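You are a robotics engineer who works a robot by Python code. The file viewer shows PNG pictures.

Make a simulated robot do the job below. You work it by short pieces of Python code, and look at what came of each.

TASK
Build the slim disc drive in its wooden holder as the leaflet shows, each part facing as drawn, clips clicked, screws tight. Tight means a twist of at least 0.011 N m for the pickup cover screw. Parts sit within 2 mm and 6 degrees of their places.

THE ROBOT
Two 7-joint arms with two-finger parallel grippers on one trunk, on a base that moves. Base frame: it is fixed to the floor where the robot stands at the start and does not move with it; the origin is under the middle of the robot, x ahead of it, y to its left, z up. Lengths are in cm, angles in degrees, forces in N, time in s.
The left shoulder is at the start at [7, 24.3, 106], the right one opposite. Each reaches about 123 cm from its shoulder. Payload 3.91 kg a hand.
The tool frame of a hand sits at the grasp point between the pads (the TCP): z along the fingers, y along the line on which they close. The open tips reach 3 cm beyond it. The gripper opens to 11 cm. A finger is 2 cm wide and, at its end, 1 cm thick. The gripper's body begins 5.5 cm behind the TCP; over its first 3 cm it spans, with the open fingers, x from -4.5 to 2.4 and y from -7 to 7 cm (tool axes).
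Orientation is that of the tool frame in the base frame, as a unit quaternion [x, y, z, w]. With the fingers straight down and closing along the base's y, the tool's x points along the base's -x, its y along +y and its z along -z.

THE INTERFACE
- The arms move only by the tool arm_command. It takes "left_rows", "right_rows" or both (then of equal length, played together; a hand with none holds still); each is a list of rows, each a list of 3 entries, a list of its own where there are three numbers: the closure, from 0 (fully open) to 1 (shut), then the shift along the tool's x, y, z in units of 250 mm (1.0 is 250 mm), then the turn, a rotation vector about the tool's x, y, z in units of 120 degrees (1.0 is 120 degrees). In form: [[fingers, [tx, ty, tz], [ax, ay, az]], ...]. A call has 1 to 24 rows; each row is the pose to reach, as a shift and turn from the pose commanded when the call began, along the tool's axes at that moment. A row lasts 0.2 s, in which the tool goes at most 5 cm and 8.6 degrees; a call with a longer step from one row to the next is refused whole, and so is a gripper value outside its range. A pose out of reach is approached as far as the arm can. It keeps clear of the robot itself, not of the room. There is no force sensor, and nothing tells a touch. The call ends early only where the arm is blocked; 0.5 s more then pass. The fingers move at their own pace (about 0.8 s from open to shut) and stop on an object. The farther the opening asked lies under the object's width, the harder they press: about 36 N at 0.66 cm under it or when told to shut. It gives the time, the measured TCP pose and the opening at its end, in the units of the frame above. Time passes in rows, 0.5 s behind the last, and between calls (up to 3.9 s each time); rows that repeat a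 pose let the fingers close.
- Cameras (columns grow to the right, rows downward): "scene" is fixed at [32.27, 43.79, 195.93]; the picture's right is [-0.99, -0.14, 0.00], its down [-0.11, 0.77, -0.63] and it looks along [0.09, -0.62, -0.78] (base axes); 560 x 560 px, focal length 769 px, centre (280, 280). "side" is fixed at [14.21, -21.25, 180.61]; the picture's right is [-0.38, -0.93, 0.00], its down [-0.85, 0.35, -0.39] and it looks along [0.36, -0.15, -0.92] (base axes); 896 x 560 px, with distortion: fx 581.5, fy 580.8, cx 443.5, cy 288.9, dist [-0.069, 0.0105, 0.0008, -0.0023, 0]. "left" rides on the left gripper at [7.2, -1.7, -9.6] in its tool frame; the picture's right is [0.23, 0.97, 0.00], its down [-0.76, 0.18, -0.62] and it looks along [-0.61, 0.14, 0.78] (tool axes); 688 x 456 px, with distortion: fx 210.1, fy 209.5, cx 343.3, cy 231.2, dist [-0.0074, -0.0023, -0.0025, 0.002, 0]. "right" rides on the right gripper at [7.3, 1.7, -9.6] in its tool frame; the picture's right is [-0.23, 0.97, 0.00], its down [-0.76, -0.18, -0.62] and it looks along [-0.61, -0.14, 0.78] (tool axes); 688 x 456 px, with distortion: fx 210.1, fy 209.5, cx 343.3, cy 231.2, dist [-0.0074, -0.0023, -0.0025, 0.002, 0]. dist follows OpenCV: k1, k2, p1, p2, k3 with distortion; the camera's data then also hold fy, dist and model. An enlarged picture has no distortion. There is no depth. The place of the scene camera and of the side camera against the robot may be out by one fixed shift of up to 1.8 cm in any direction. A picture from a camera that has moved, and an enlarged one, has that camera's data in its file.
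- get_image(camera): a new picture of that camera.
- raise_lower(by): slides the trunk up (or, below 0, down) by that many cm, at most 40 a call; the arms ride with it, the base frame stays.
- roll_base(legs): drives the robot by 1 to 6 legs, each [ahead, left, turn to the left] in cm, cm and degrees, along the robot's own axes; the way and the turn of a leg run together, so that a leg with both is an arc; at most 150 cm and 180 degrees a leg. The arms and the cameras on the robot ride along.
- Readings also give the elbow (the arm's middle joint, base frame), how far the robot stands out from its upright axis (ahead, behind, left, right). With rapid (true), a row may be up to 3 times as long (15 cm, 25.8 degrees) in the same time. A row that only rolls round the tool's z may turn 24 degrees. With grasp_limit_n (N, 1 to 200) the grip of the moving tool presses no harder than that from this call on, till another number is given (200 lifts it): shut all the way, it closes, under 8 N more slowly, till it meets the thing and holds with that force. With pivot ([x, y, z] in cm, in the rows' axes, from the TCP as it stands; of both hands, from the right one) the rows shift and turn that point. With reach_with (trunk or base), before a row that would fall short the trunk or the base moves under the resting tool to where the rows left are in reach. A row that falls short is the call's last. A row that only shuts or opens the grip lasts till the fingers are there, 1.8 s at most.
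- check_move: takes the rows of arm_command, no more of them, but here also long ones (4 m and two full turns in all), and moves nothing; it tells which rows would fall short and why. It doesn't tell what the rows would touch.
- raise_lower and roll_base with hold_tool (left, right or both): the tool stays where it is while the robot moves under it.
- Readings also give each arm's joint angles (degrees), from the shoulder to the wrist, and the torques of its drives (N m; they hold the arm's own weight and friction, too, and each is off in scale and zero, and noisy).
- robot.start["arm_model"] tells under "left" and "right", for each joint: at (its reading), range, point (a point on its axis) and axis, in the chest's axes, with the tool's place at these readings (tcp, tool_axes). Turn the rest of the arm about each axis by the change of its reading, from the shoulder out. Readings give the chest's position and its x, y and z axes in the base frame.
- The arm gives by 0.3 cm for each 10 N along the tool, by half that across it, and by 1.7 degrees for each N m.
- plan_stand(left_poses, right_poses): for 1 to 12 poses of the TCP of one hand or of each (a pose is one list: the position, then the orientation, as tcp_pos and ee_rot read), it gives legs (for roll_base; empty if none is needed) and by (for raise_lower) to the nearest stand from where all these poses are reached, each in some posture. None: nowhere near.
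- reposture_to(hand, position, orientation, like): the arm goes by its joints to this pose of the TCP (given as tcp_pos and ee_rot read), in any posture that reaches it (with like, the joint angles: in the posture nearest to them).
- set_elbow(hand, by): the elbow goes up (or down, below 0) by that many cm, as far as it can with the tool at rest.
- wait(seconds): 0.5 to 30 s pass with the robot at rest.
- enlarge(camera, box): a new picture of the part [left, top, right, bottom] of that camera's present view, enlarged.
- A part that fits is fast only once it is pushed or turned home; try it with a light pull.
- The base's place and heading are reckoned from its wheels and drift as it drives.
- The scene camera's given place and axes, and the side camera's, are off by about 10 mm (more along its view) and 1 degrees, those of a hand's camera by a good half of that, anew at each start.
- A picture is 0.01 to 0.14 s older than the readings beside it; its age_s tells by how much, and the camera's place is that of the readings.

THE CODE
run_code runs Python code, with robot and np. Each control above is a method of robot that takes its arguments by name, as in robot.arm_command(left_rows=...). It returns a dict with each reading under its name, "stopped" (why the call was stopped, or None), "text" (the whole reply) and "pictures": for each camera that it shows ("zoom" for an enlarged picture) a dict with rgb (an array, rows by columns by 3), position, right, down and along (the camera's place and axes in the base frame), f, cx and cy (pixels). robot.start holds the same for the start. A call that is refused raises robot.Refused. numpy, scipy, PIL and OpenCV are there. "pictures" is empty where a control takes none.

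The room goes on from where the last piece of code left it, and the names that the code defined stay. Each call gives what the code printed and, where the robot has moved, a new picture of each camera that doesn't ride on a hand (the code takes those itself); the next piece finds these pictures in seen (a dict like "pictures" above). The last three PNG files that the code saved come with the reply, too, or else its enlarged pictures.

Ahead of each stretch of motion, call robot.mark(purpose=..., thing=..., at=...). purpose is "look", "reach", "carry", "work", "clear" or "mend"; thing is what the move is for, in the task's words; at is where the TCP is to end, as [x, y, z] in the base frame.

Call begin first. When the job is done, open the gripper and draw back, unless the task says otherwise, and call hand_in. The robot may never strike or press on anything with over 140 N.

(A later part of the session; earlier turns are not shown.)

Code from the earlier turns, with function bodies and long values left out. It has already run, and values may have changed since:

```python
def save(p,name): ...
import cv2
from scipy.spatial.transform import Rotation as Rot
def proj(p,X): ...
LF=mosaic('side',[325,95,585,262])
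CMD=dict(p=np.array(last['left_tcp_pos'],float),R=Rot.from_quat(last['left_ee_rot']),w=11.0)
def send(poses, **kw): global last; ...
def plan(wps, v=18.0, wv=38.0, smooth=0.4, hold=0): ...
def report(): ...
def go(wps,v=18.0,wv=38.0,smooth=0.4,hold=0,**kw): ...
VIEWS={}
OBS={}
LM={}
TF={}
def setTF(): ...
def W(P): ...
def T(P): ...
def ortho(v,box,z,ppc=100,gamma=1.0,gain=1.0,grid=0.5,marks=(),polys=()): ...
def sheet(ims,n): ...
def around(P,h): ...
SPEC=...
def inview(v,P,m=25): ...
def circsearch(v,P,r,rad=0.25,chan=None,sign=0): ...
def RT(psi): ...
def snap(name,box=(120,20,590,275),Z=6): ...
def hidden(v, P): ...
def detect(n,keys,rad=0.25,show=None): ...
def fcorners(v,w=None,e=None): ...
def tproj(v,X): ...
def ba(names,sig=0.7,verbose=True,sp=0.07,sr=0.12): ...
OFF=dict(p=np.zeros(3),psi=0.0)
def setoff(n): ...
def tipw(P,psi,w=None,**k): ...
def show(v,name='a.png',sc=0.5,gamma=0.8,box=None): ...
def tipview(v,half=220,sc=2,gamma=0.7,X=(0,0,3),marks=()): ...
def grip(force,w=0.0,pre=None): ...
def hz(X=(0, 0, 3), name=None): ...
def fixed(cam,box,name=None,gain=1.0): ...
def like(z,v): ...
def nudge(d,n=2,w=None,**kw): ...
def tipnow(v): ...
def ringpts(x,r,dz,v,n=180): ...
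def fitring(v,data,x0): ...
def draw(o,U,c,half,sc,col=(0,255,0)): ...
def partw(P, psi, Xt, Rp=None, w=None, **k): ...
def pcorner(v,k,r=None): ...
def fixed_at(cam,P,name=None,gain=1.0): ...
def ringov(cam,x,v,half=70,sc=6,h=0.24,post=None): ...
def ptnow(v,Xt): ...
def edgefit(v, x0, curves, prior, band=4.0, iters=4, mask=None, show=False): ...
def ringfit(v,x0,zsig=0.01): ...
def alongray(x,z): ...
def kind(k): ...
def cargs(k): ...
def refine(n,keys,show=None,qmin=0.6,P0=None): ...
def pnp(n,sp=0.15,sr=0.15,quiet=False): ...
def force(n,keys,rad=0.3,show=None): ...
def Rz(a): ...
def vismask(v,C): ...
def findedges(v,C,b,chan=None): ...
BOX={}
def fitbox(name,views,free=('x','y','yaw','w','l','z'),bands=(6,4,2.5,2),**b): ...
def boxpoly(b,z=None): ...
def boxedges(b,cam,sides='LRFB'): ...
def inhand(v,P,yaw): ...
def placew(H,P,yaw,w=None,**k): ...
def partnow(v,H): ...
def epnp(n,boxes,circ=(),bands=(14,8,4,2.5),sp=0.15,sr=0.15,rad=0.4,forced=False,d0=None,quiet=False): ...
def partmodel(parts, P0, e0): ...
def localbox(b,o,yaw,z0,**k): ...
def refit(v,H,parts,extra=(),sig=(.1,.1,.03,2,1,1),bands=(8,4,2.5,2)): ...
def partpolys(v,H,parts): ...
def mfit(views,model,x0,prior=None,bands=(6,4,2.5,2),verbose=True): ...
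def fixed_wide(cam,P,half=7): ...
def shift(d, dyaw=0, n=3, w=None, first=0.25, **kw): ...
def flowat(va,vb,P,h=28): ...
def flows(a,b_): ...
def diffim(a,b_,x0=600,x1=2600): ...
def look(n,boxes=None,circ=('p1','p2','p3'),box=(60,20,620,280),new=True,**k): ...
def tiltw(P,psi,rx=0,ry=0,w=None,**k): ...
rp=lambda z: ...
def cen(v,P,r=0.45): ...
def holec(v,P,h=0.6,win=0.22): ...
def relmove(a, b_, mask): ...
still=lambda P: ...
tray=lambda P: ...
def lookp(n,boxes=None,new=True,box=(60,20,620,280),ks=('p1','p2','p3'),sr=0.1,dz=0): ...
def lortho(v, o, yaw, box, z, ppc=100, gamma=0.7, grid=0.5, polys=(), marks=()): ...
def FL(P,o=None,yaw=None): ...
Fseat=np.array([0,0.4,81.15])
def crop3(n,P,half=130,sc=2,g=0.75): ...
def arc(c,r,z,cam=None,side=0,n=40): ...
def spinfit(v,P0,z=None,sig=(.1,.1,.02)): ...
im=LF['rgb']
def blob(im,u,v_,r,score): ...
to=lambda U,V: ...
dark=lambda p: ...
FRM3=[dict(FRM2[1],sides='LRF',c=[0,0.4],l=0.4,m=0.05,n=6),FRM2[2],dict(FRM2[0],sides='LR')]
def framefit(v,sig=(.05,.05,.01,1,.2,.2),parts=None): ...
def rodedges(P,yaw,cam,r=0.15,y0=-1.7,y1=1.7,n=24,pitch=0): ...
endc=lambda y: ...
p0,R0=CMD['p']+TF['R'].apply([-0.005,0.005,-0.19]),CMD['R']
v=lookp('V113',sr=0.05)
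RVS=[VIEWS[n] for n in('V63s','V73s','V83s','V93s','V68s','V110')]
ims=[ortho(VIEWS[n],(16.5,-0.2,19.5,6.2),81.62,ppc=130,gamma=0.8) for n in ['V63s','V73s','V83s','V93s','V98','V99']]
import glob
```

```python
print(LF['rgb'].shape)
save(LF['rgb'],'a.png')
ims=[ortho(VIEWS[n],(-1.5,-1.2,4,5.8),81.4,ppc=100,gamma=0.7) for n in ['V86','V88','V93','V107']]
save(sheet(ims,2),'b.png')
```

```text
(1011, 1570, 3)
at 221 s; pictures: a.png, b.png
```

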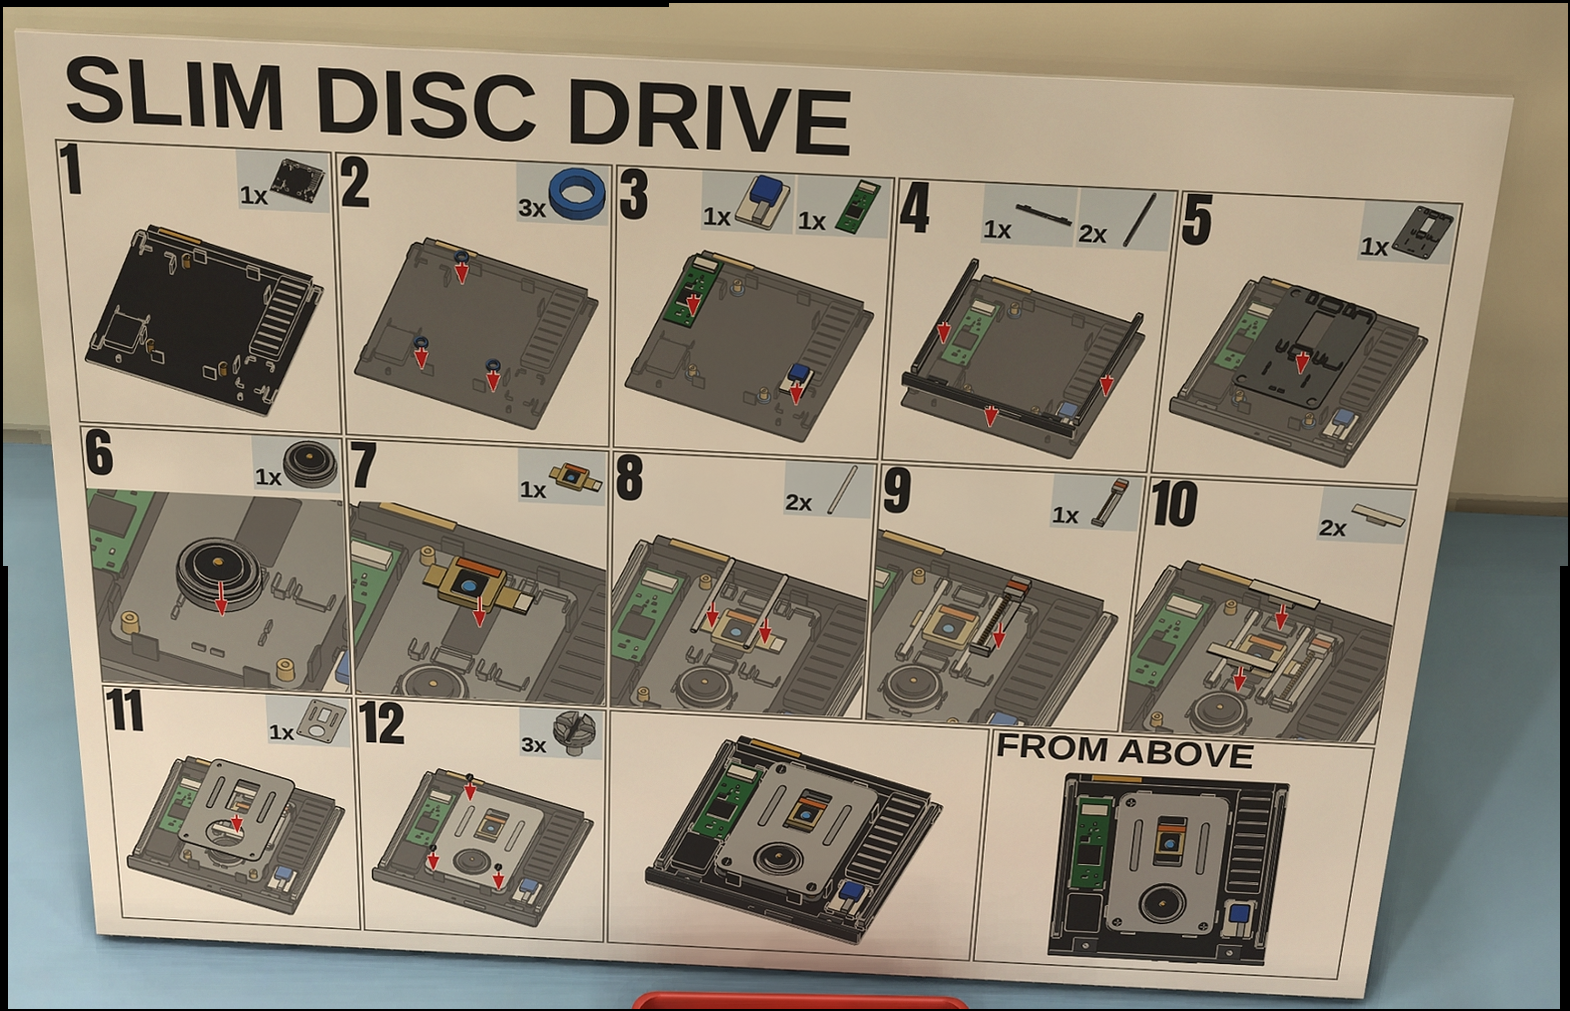

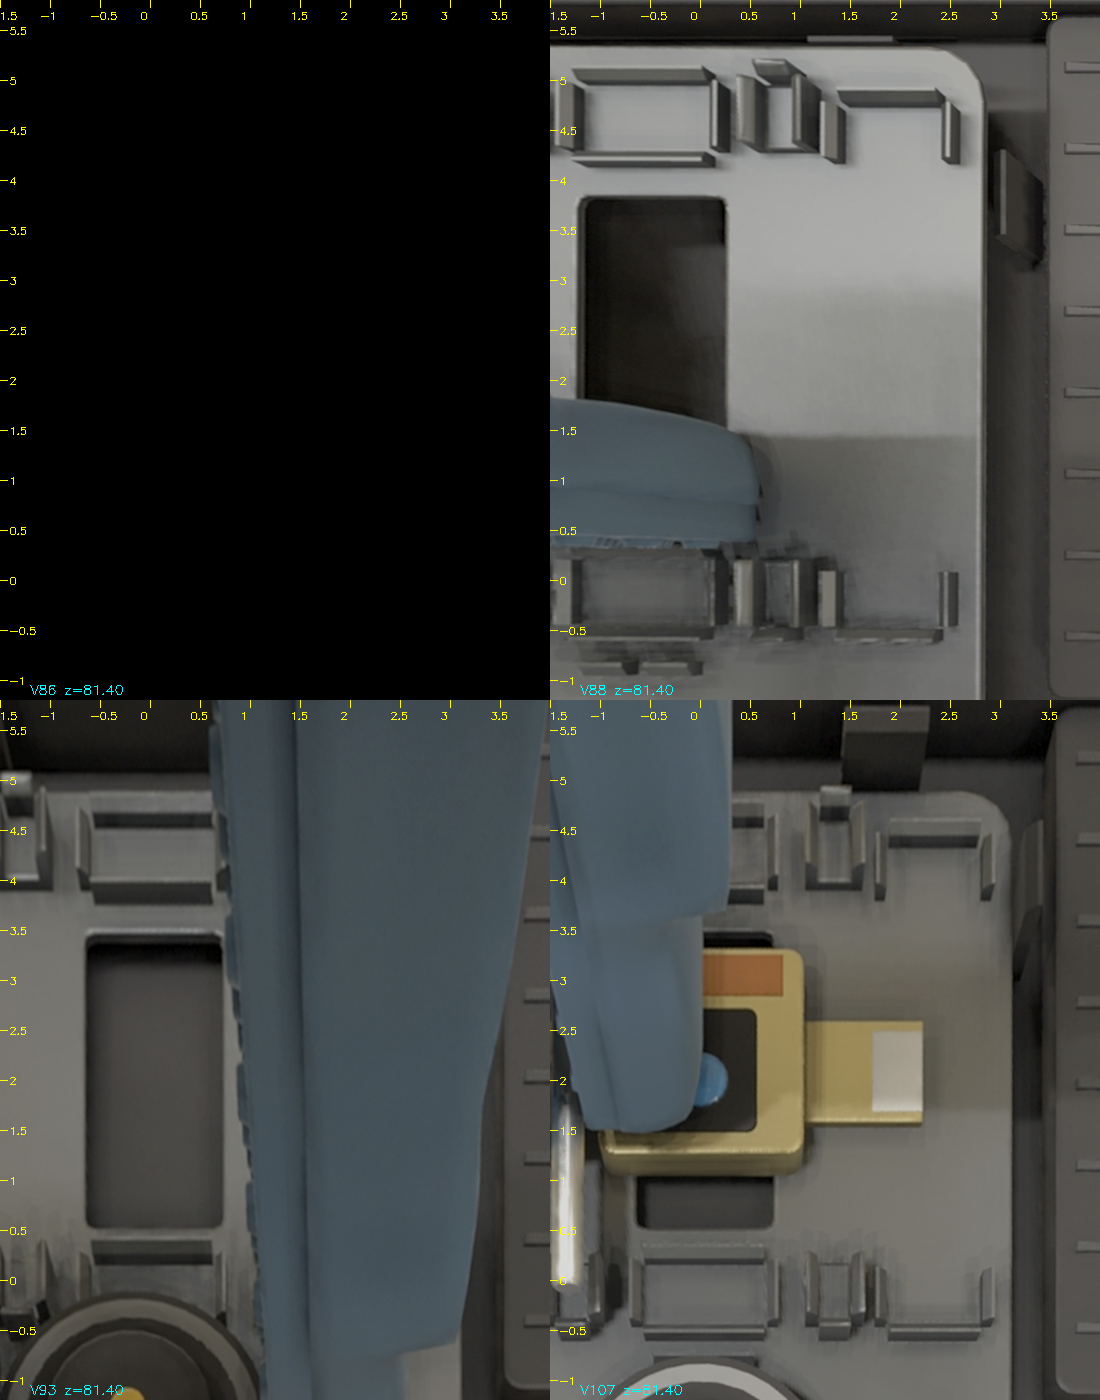

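```python
print({n:round(float(VIEWS[n]['w']),1) for n in VIEWS if 'w' in VIEWS[n] and VIEWS[n]['w']>2.5})
def toolpx(v,X): return proj(v,v['tp']+v['tR'].apply(np.array(X,float)))
def fingerpic(n,sc=1.5):
    v=VIEWS[n]; w=v['w']/2; im=np.clip(255*(v['rgb']/255.)**0.6,0,255).astype(np.uint8).copy()
    out=[]
    for s in(-1,1):
        U=toolpx(v,[[1,s*w,1.5],[1,s*w,3],[-1,s*w,3],[-1,s*w,1.5]])
        c=toolpx(v,[[0,s*w,2.5]])[0]
        for u in U: cv2.drawMarker(im,(int(u[0]),int(u[1])),(255,0,0),cv2.MARKER_CROSS,7,1)
        x0,y0=int(c[0]-180),int(c[1]-180)
        pad=np.zeros((360,360,3),np.uint8); sub=im[max(y0,0):y0+360,max(x0,0):x0+360]; pad[:sub.shape[0],:sub.shape[1]]=sub
        out.append(cv2.resize(pad,None,fx=sc,fy=sc,interpolation=cv2.INTER_CUBIC))
    return out
big=[n for n in VIEWS if 'w' in VIEWS[n] and VIEWS[n]['w']>5]
save(sheet(fingerpic(big[0])+fingerpic(big[-1]),2),'a.png'); print(big)
```

```text
{'V1': 8.0, 'V2': 4.5, 'V25': 3.0, 'V29': 2.6, 'V86': 4.5, 'V87': 4.0, 'V88': 4.0, 'V89': 4.0, 'V90': 4.4, 'V91': 3.3, 'V92': 2.5, 'V93': 2.5, 'V94': 2.5, 'V95': 2.5, 'V96': 2.5, 'V97': 3.0, 'V91s': 3.3, 'V93s': 2.5, 'V94s': 2.5, 'V98': 2.6}
['V1']
at 221 s; pictures: a.png
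```

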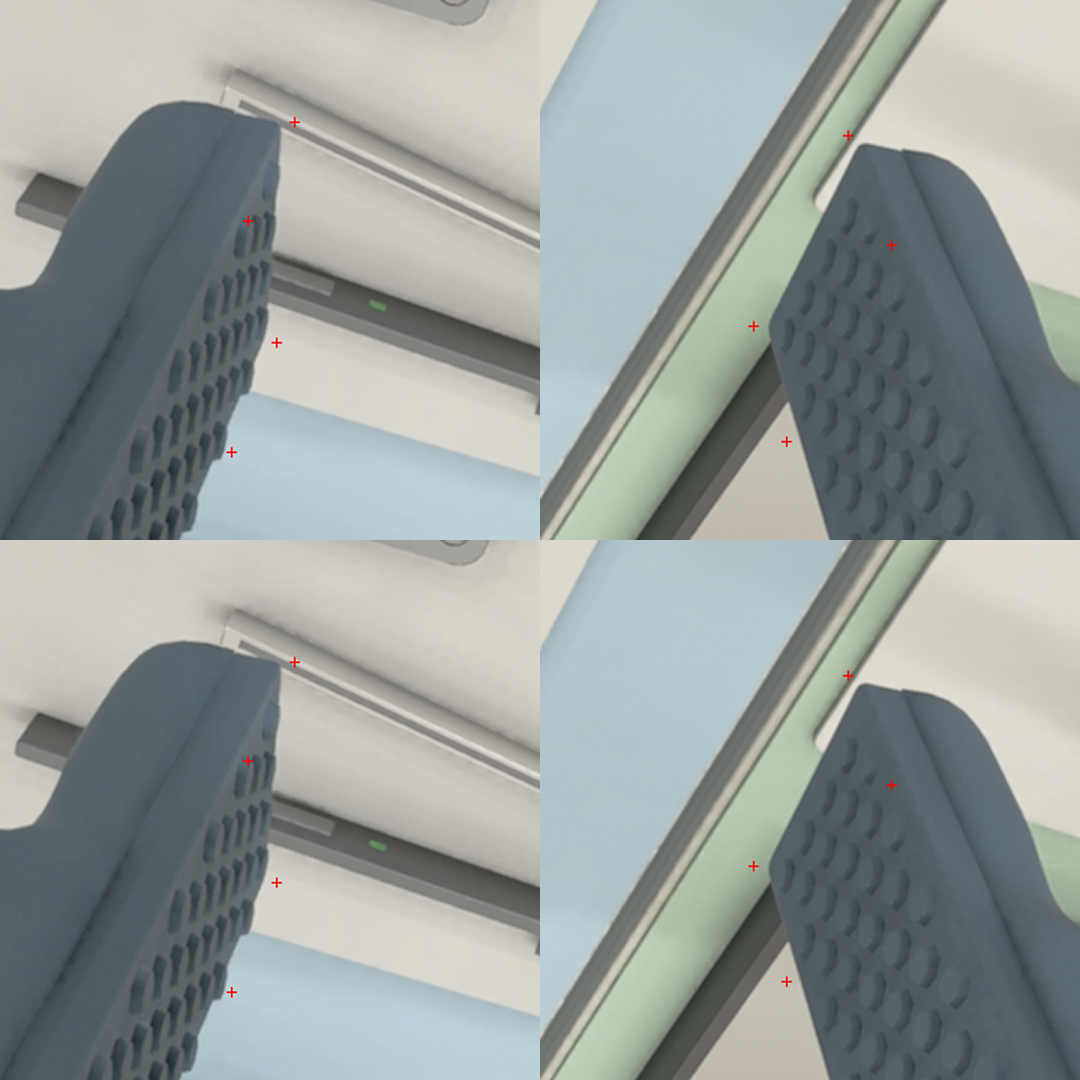

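```python
vs=['V63s','V83s','V93s','V99','V68s','V105']
fitbox('stBand',vs,c=[17.97,4.73],yaw=0,w=0.9,l=0.4,z=81.62,t=0,m=0.08,n=10,sides='FB',free=('y','l','z'))
fitbox('stMot',vs,c=[17.96,4.73],yaw=0,w=0.86,l=1.14,z=81.61,t=0,m=0.15,n=10,sides='RB',free=('x','y','z'))
fitbox('stPlate',vs,c=[17.96,0.66],yaw=0,w=0.9,l=0.15,z=81.62,t=0,m=0.03,n=10,sides='RFB',free=('x','y','l','z'))
def stp(): return [boxpoly(BOX[k]) for k in('stBand','stMot','stPlate')]
ims=[ortho(VIEWS[n],(16.8,0,19.0,5.8),81.62,ppc=150,gamma=0.8,polys=stp()) for n in ['V63s','V99','V68s','V105']]
save(sheet(ims,4),'a.png')
ims=[ortho(VIEWS[n],(0.5,2.5,4.5,6.2),81.96,ppc=130,gamma=0.5) for n in ['V93','V107','V108','V88']]
save(sheet(ims,2),'b.png')
```

```text
stBand  fit [ 4.894  0.349 81.496] n 66 med 0.25
stMot  fit [18.02   4.822 81.541] n 61 med 0.26
stPlate  fit [17.969  0.689  0.158 81.603] n 128 med 0.33
at 221 s; pictures: a.png, b.png
```

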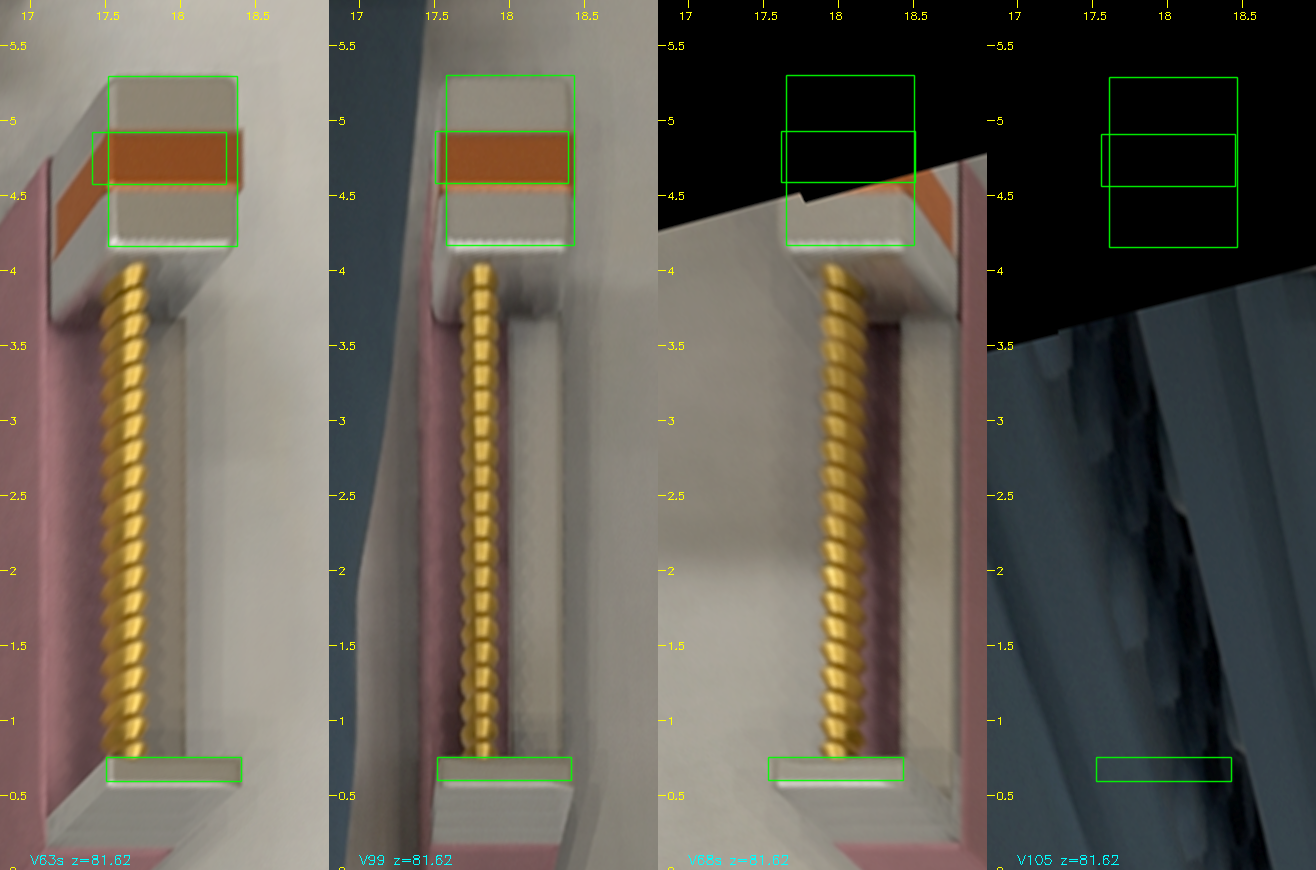

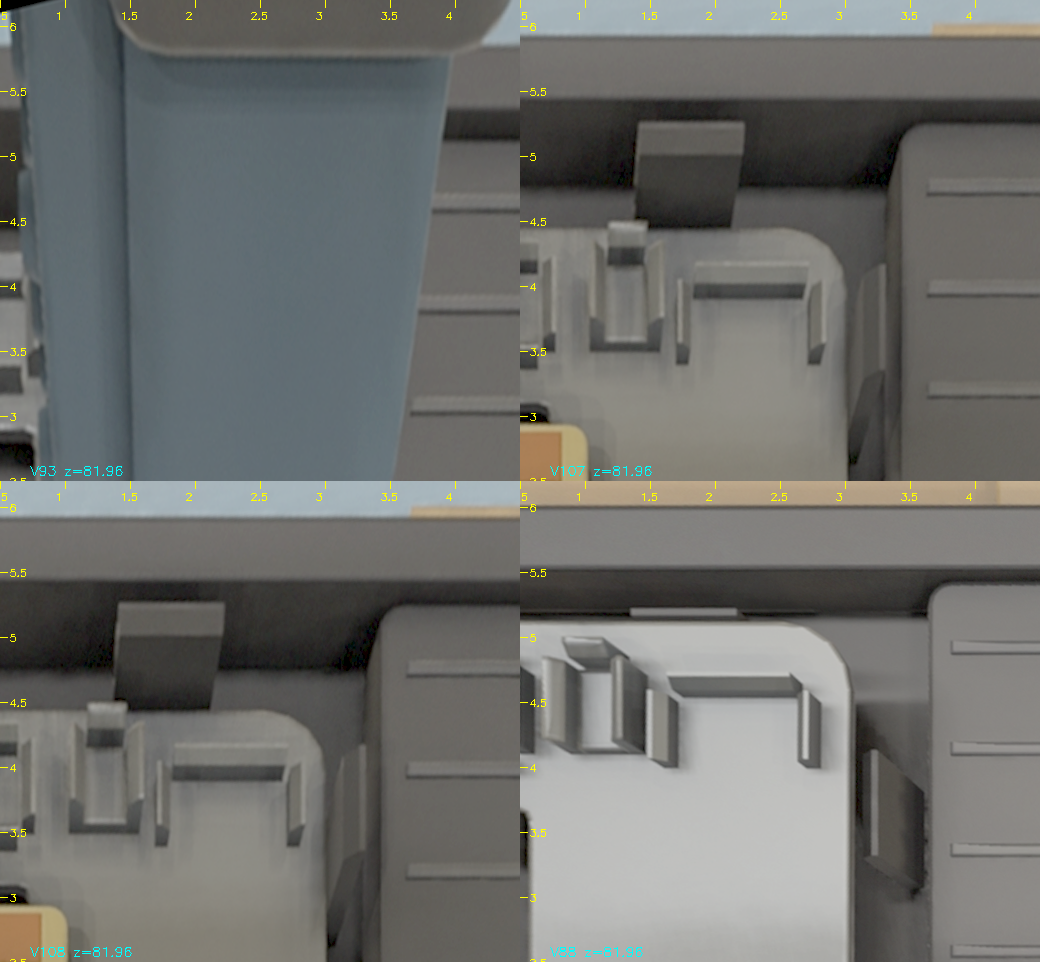

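```python
robot.mark(purpose='clear',thing='guide rod',at=list(map(float,W([1.6,2.1,86.4]))))
OFF['p']=np.array([-0.15,-0.06,0.05])
hov=tiltw([19.02,2.97,82.25],90,0,-10,w=5.5,v=8)
wps=[tipw([1.40,2.08,83.3],0,0.8,v=8), tiltw([17.5,2.9,83.7],82,0,-9,w=5.5), hov]
rows=plan(wps,18,38,0.4,0)
k=2
send(rows[:k],grasp_limit_n=28)
robot.mark(purpose='reach',thing='lead-screw motor unit',at=list(map(float,hov['p'])))
send(rows[k:]); report()
v=snap('V114',(60,20,620,280)); show(v,'a.png',sc=0.45)
save(fixed_wide('side',[0,1,81.5])['rgb'] if isinstance(fixed_wide('side',[0,1,81.5]),dict) else fixed_wide('side',[0,1,81.5]),'b.png')
```

```text
t 225.4 tcp [ 38.46 -49.91  85.2 ] yaw 64.82 w 5.48 | meas-cmd [0.041 0.193 0.046] rot [ 0.043  0.085 -0.007] | elbow [60.14, -0.59, 102.65] q [69.0, -2.2, -90.1, 98.6, -111.6, 83.4, 3.3] tq [51.72, -6.98, 29.31, 12.42, -0.46, -0.03, -0.49]
at 225 s; pictures: scene, side, a.png, b.png
```

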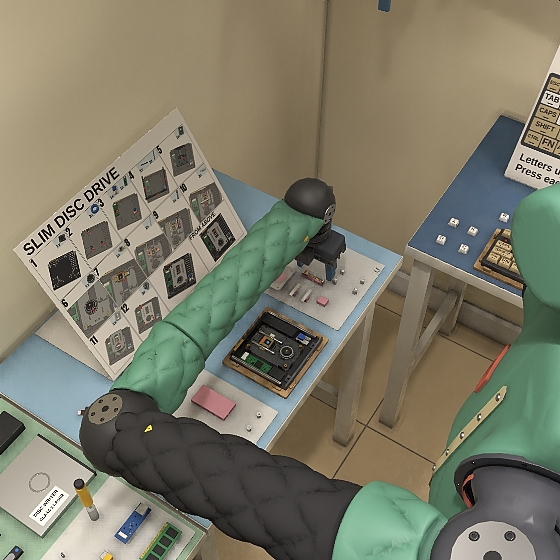

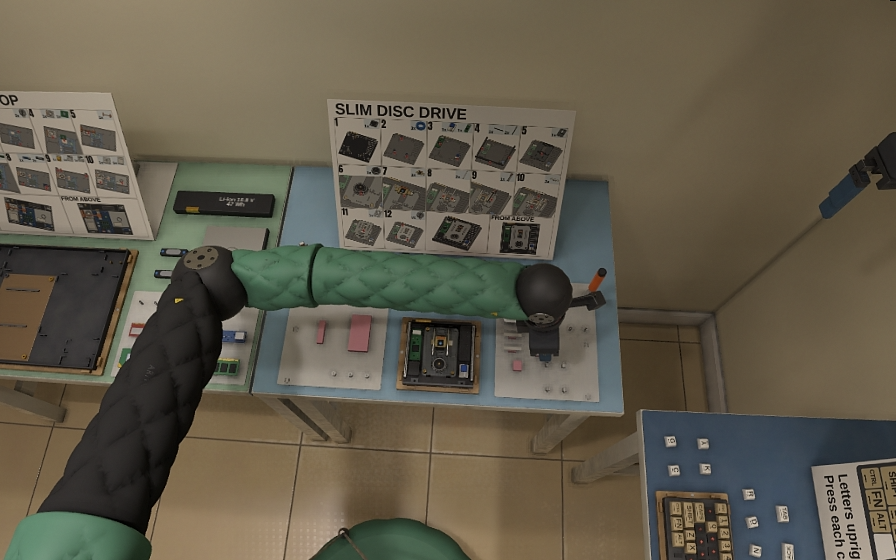

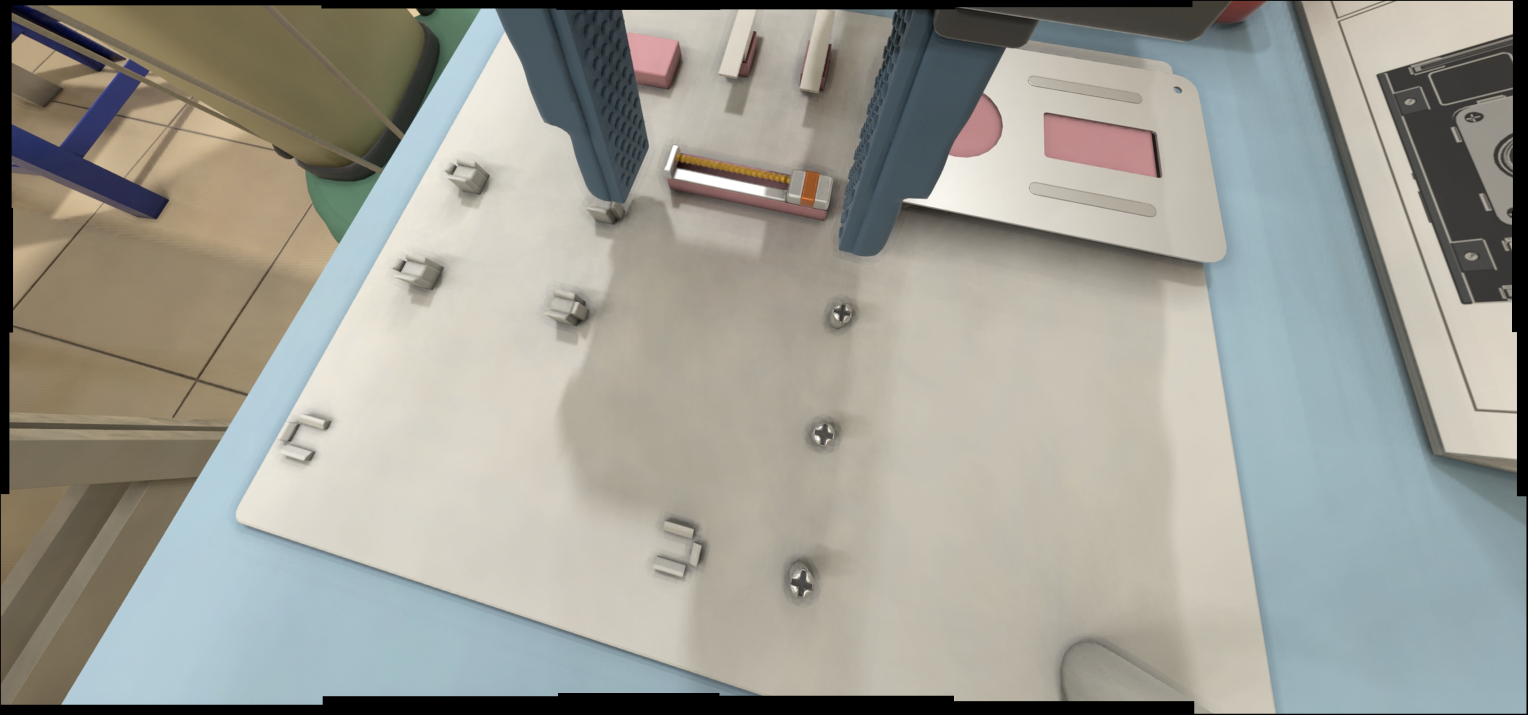

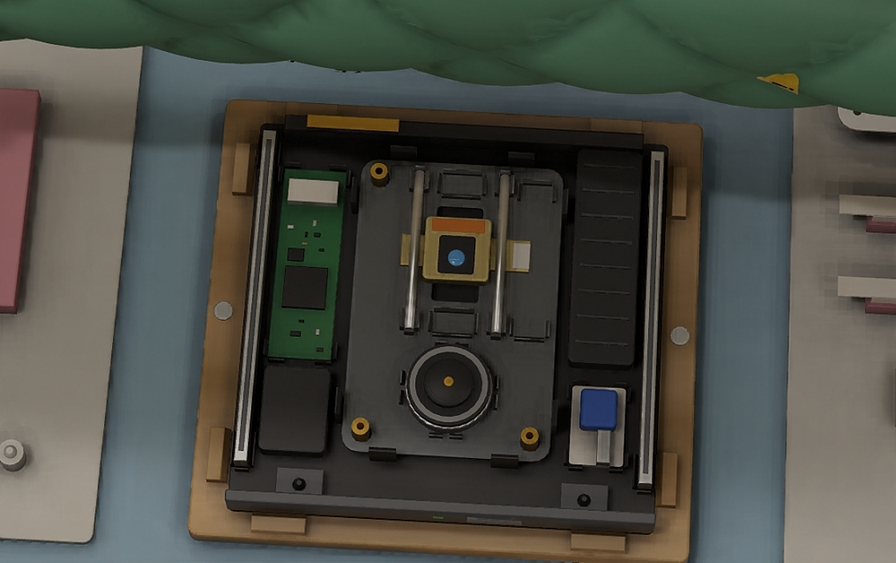

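```python
print({k:T(LM[k]).round(3).tolist() for k in ['s1','s2','s3','ch1','ch2','ch3','cc','cap']}, BOX['matR'])
epnp('V114',['matR'],['s1','s2','s3','ch1','ch2','ch3'],sr=0.08)
v=VIEWS['V114']
im=ortho(v,(16.5,-0.6,20.2,6.6),81.61,ppc=130,gamma=0.8,polys=stp())
im2=ortho(v,(10.5,-0.6,15.5,6.6),81.6,ppc=130,gamma=1.0)
save(np.hstack([im,im2]),'a.png')
```

```text
{'s1': [21.239, 6.231, 81.277], 's2': [24.022, 6.252, 81.281], 's3': [26.841, 6.239, 81.275], 'ch1': [12.093, 15.411, 81.157], 'ch2': [12.095, 7.403, 81.16], 'ch3': [17.094, 7.404, 81.157], 'cc': [14.59, 8.8, 81.155], 'cap': [26.632, 12.019, 93.455]} {'c': [np.float64(19.579753109655318), np.float64(4.39997082725805)], 'yaw': np.float64(0.021345237517808494), 'w': np.float64(18.751821734228873), 'l': np.float64(23.211395881366403), 'z': np.float64(80.27831811771966), 't': 0, 'm': 0.6, 'n': 30, 'sides': 'LRF'}
Traceback (most recent call last):
  File "code191", line 2, in <module>
    epnp('V114',['matR'],['s1','s2','s3','ch1','ch2','ch3'],sr=0.08)
    ~~~~^^^^^^^^^^^^^^^^^^^^^^^^^^^^^^^^^^^^^^^^^^^^^^^^^^^^^^^^^^^^
  File "code81", line 11, in epnp
    (force if forced else detect)(n,circ,rad)
    ~~~~~~~~~~~~~~~~~~~~~~~~~~~~~^^^^^^^^^^^^
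  File "code26", line 39, in detect
    OBS[(n,k)]=proj(v,W(circsearch(v,P,SPEC[kind(k)][0],rad,**cargs(k)))); ks.append(k)
                                       ~~~~^^^^^^^^^
KeyError: 's'
at 225 s; pictures: none, as the robot has not moved
```

```python
print(SPEC)
epnp('V114',['matR'],['ch1'],sr=0.08)
v=VIEWS['V114']
im=ortho(v,(16.5,-0.6,20.2,6.6),81.61,ppc=130,gamma=0.8,polys=stp())
im2=ortho(v,(10.5,-0.6,15.5,6.6),81.6,ppc=130,gamma=1.0)
save(np.hstack([im,im2]),'a.png')
save(sheet([ortho(v,(T(LM[k])[0]-0.7,T(LM[k])[1]-0.7,T(LM[k])[0]+0.7,T(LM[k])[1]+0.7),81.28,ppc=280,gamma=0.9,marks=[T(LM[k])]) for k in('s1','s2','s3')],3),'b.png')
```

```text
{'d': (0.1, 0.035), 'w': (0.28, 0.06), 'p': (0.258, 0.05), 'fh': (0.29, 0.05), 'ch': (0.13, 0.05), 'r': (0.28, 0.04), 'cc': (1.33, 0.08), 'sp': (0.14, 0.04)}
V114 {'matR': [0.0, 0.0], 'ch1': 0.8} sd 0.02
  tip [18.952  2.958 82.255] psi 89.99 axis [ 9.944 -0.151] tip-cmdtip [-0.218 -0.072  0.055] true-read [-0.025 -0.018  0.009] [ 0.026  0.05  -0.105]
at 225 s; pictures: a.png, b.png
```

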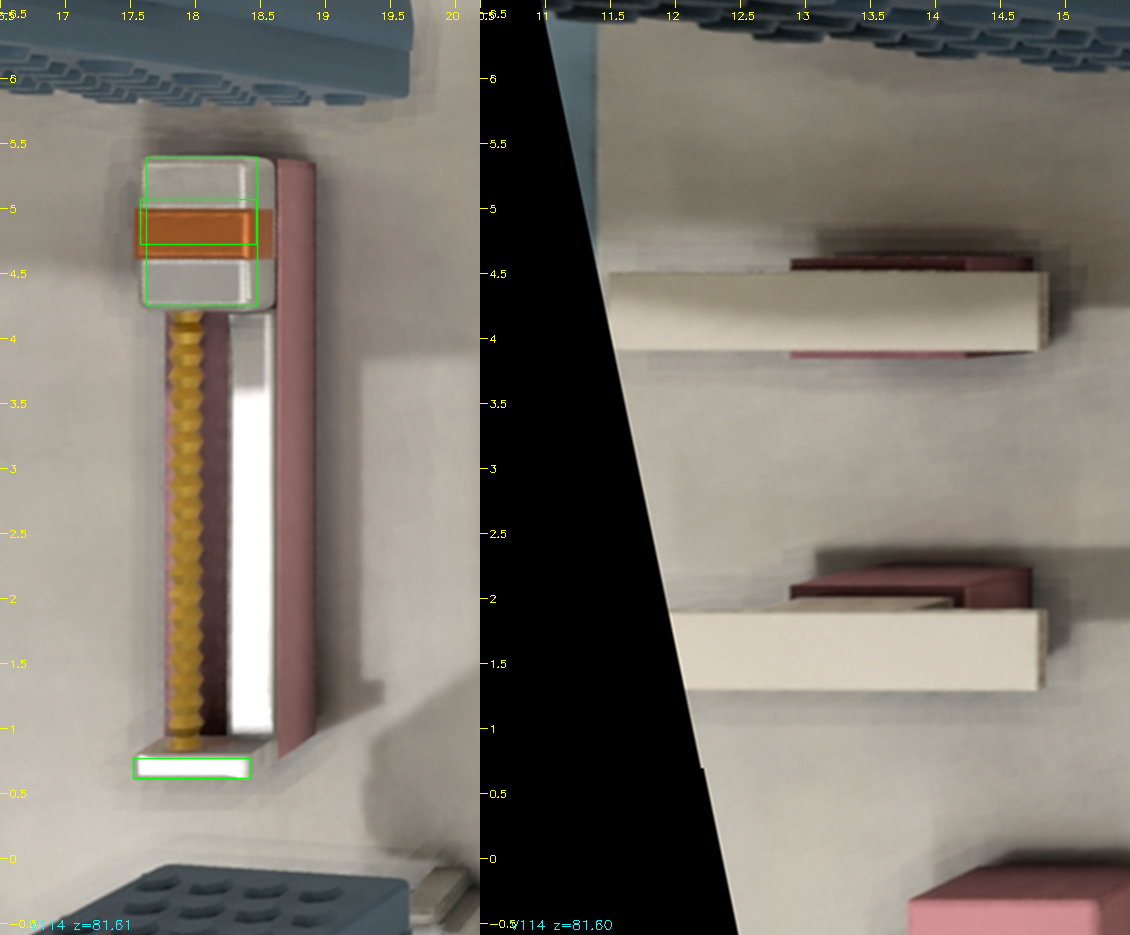

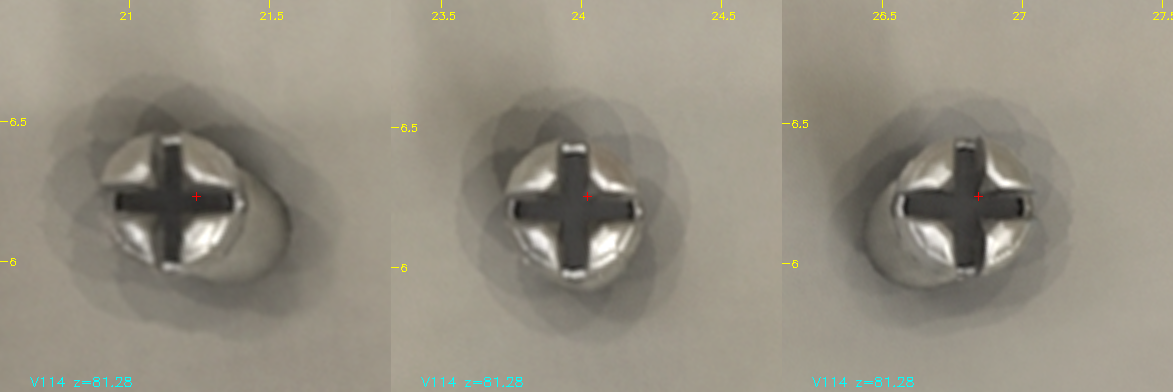

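```python
robot.mark(purpose='reach',thing='lead-screw motor unit',at=list(map(float,CMD['p']+TF['R'].apply([0.05,0.04,-0.70]))))
p0=CMD['p'].copy(); R0=CMD['R']; d=np.array([0.05,0.04,-0.70])
rows=[(p0+TF['R'].apply([d[0],d[1],d[2]*f]),R0,w) for f,w in((0.45,5.5),(0.85,5.4),(1,5.2),(1,4.9),(1,4.3),(1,4.3),(1,4.3))]
send(rows,grasp_limit_n=28); report()
v=snap('V115',(60,20,620,280)); epnp('V115',['matR'],['ch1'],sr=0.08)
save(np.hstack([ortho(v,(16.5,-0.6,20.2,6.6),81.61,ppc=130,gamma=0.8,polys=[boxpoly(dict(c=[17.98,3.0],yaw=0,w=0.9,l=4.8,z=81.61))])]),'a.png')
```

```text
t 227.3 tcp [ 38.42 -49.94  84.57] yaw 64.79 w 4.7 | meas-cmd [-0.014  0.225  0.116] rot [ 0.271  0.365 -0.038] | elbow [59.86, -0.55, 102.47] q [68.7, -2.3, -90.5, 98.1, -111.7, 83.1, 3.1] tq [52.69, -7.82, 28.91, 12.81, -0.34, -0.16, -0.48]
V115 {'matR': [0.2, 0.0]} sd 0.115
  tip [19.02   2.964 81.596] psi 90.00 axis [ 9.823 -0.404] tip-cmdtip [-0.2   -0.106  0.096] true-read [ 0.005  0.024 -0.018] [ 0.02  -0.049 -0.064]
at 227 s; pictures: scene, side, a.png
```

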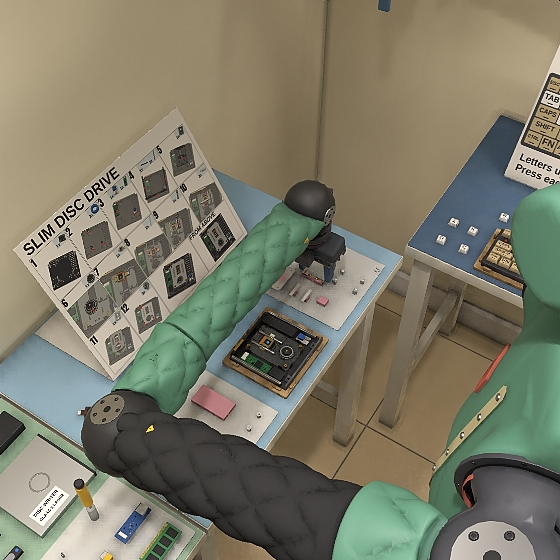

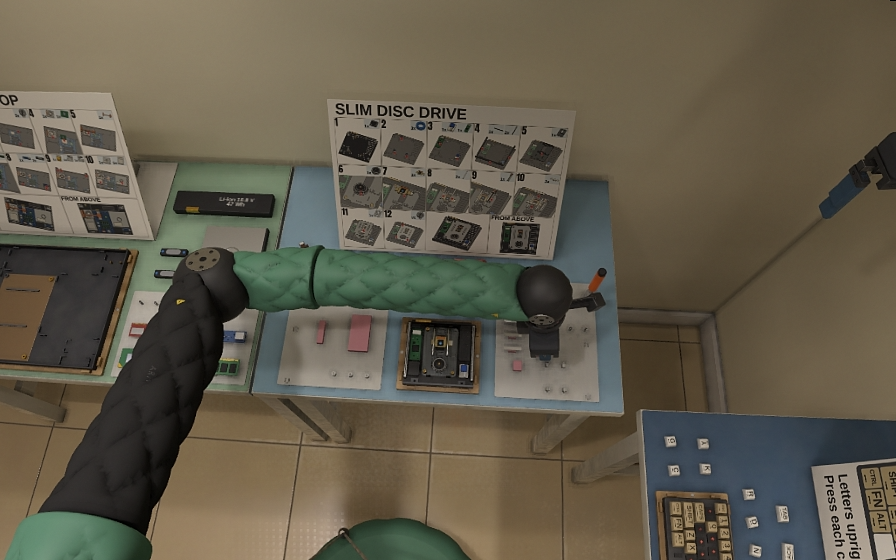

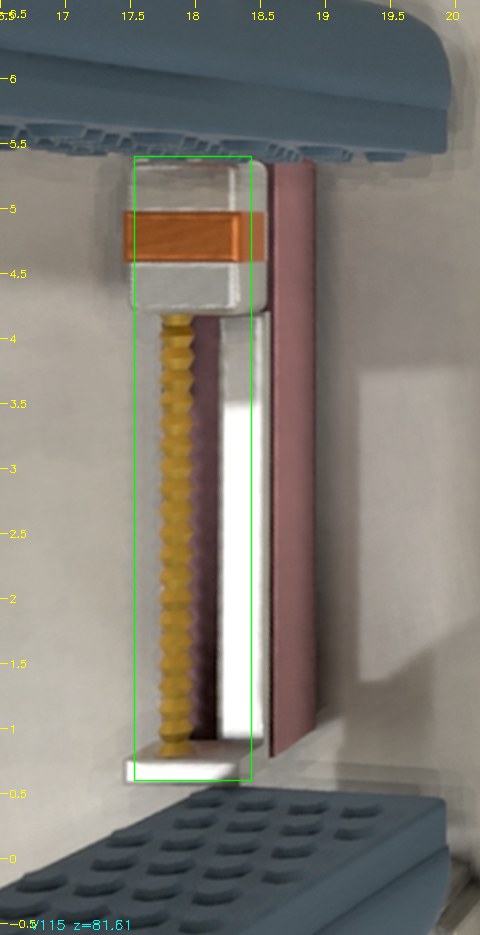

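```python
a=[ortho(VIEWS[n],(17.2,3.7,19.1,5.7),81.61,ppc=280,gamma=0.9,grid=0.1*2) for n in('V114','V115')]
b=[ortho(VIEWS[n],(17.2,0.2,19.1,1.6),81.61,ppc=280,gamma=1.2,grid=0.2) for n in('V114','V115')]
save(np.vstack([np.hstack(a),np.hstack(b)]),'a.png')
print([T(VIEWS[n]['position']) for n in('V114','V115')])
```

```text
[array([24.403,  4.852, 95.888]), array([24.499,  4.921, 95.209])]
at 227 s; pictures: a.png
```

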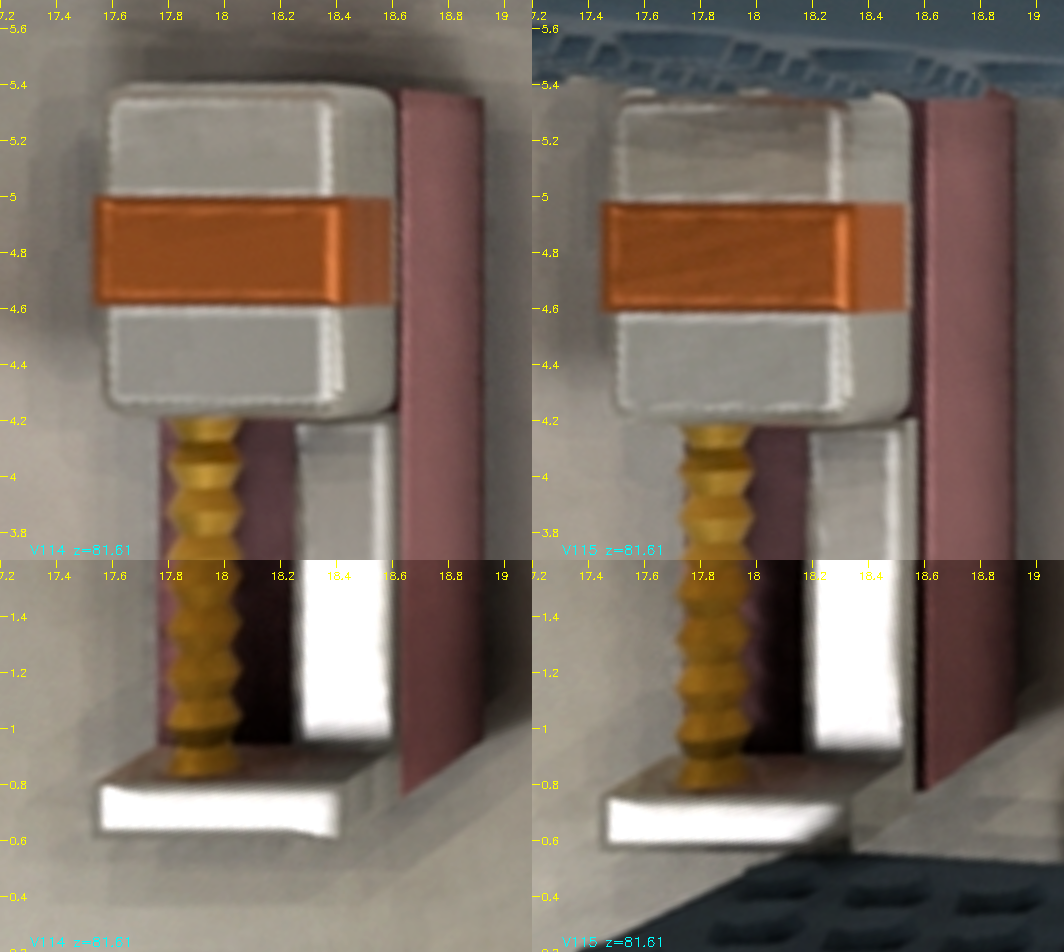

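```python
STP=[dict(c=[0,1.8],yaw=0,w=0.9,l=0.4,z=0.55,t=0,m=0.06,n=10,sides='LFB'),
     dict(c=[0,-2.325],yaw=0,w=0.9,l=0.15,z=0.55,t=0,m=0.03,n=8,sides='L'),
     dict(c=[0,-2.325],yaw=0,w=0.9,l=0.15,z=0.55,t=0,m=0.12,n=10,sides='B'),
     dict(c=[0.275,-0.5],yaw=0,w=0.35,l=3.2,z=0.1,t=0.0,m=0.1,n=20,sides='L'),
     dict(c=[0,1.8],yaw=0,w=0.84,l=1.2,z=0.5,t=0,m=0.1,n=10,sides='L')]
H0=inhand(VIEWS['V114'],[17.98,3.0,81.07],0)
H0=refit(VIEWS['V114'],H0,STP,sig=(.1,.1,.005,1,.1,.1),bands=(4,2.5,2)); print(partnow(VIEWS['V114'],H0))
Hs=inhand(VIEWS['V115'],[17.92,2.98,81.08],0)
Hs=refit(VIEWS['V115'],Hs,STP,sig=(.1,.1,.02,1,.5,.5),bands=(4,2.5,2)); print(partnow(VIEWS['V115'],Hs), Hs[0])
OFF['p']=np.array([-0.20,-0.07,0.07])
up=placew(Hs,[17.9,2.98,82.3],0,v=7)
hov=placew(Hs,[2.34,2.0,81.78],0,v=6)
robot.mark(purpose='carry',thing='lead-screw motor unit',at=list(map(float,hov['p'])))
go([up,placew(Hs,[16,2.9,83.2],0),placew(Hs,[3.2,2.05,83.0],0),placew(Hs,[2.36,2.0,82.4],0,v=8),hov],hold=1)
v=lookp('V116',sr=0.05); show(v,'a.png',sc=0.45)
```

```text
fit [ 0.014  0.007 -0.002  0.312  0.005  0.028] n 78 med 0.48
(array([17.994,  3.007, 81.068]), array([0.312, 0.005, 0.028]))
  fit [-0.009  0.003 -0.006  0.208  0.123  0.186] n 77 med 0.25
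(array([17.911,  2.983, 81.074]), array([0.208, 0.123, 0.186])) [-1.182 -0.023  3.324]
t 229.4 tcp [ 44.04 -35.63  85.3 ] yaw 64.79 w 4.7 | meas-cmd [-0.149  0.033  0.111] rot [ 0.011 -0.172  0.173] | elbow [64.76, 14.19, 102.93] q [69.2, 14.1, -90.0, 113.3, -110.9, 83.1, 1.9] tq [54.72, -2.28, 28.5, 11.04, -0.49, -0.08, -0.52]
V116 {'railR': [0.2, 0.2, 0.5, 0.0], 'bezS': [0.6, 0.0], 'lugR': [0.9, 1.0, 0.3], 'lever2': [0.8, 0.7, 0.0]} sd 0.008
  tip [ 3.554  1.883 82.264] psi 89.99 axis [ 9.882 -0.432] tip-cmdtip [-0.094 -0.168  0.03 ] true-read [-0.125 -0.028 -0.081] [-0.023  0.001 -0.076]
at 229 s; pictures: scene, side, a.png
```

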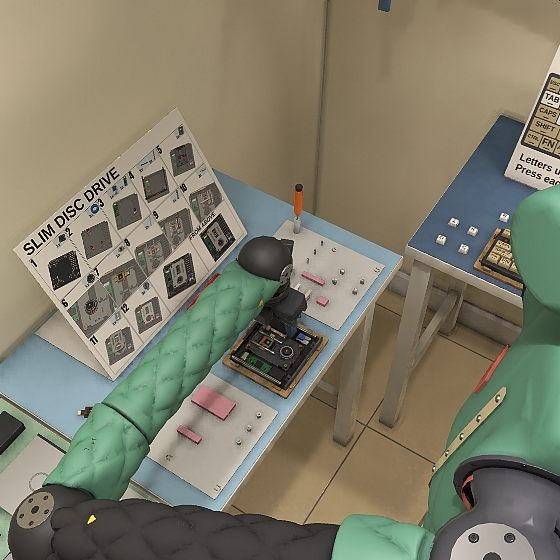

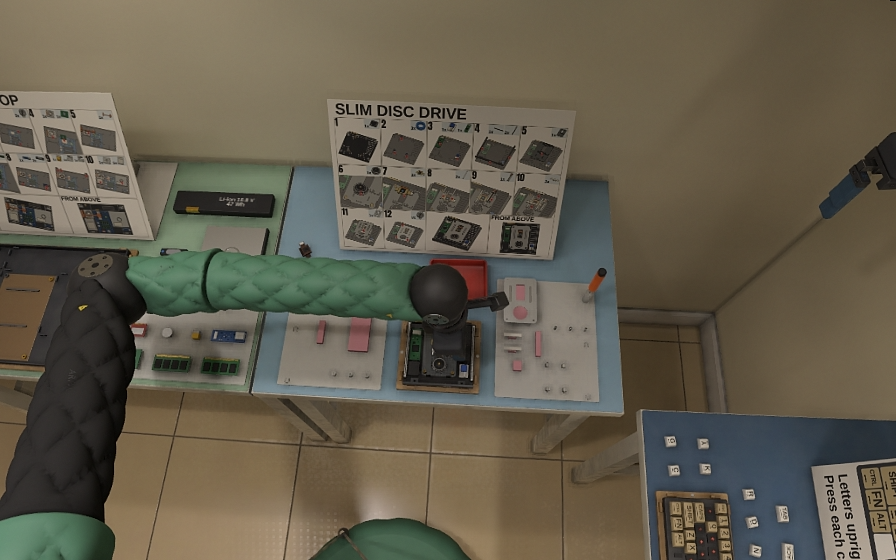

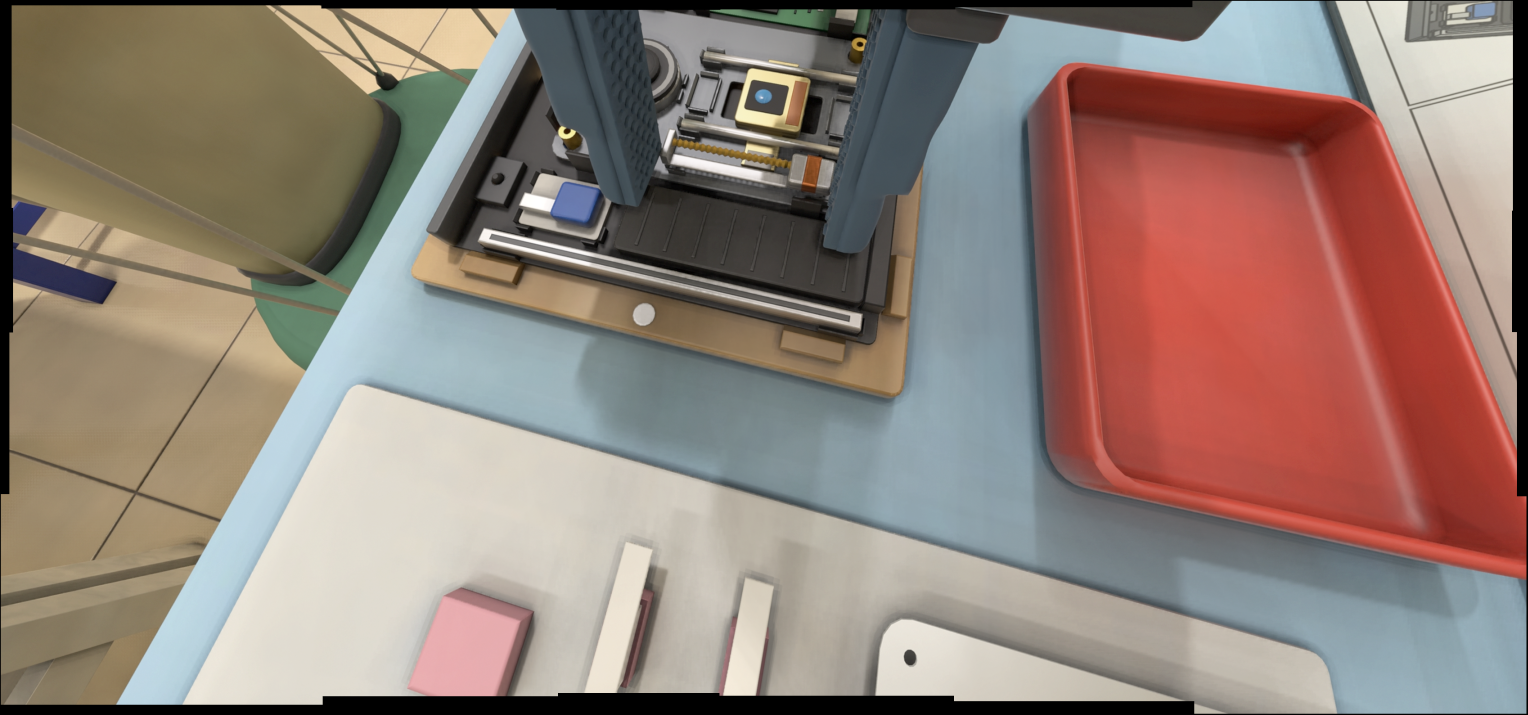

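```python
v=VIEWS['V116']
print([k for k in OBS if k[0]=='V116'], FRM3, Fseat)
Hs2=refit(v,Hs,STP,sig=(.1,.1,.01,1,.5,.5),bands=(4,2.5,2)); print(partnow(v,Hs2),Hs2[0])
xf=framefit(v)
seat=[boxpoly(dict(c=[2.337,2.0],yaw=0,w=1.0,l=4.9,z=81.52)),boxpoly(dict(c=[0.037,-0.1],yaw=0,w=1.24,l=0.7,z=81.52)),boxpoly(dict(c=[0.037,4.3],yaw=0,w=1.24,l=0.7,z=81.52))]
save(ortho(v,(-3.2,-1.5,4.5,5.5),81.52,ppc=150,gamma=0.6,polys=seat),'a.png')
```

```text
[] [{'c': [0, 0.4], 'yaw': 0, 'w': 1.4, 'l': 0.4, 'z': 0.1, 't': 0, 'm': 0.05, 'n': 6, 'sides': 'LRF'}, {'c': [0, -3.6], 'yaw': 0, 'w': 2.6, 'l': 2.0, 'z': 0.1, 't': 0, 'm': 0.1, 'n': 14, 'sides': 'F'}, {'c': [0, 0], 'yaw': 0, 'w': 6.2, 'l': 9.2, 'z': 0.1, 't': 0.1, 'm': 0.7, 'n': 30, 'sides': 'LR'}] [ 0.    0.4  81.15]
  fit [-0.003  0.002 -0.001  0.123  0.045  0.223] n 75 med 0.25
(array([ 2.442,  1.904, 81.74 ]), array([0.319, 0.108, 0.382])) [-1.186 -0.025  3.324]
  fit [ 0.015 -0.007 -0.01   0.133 -0.68  -0.066] n 53 med 0.55
at 229 s; pictures: a.png
```

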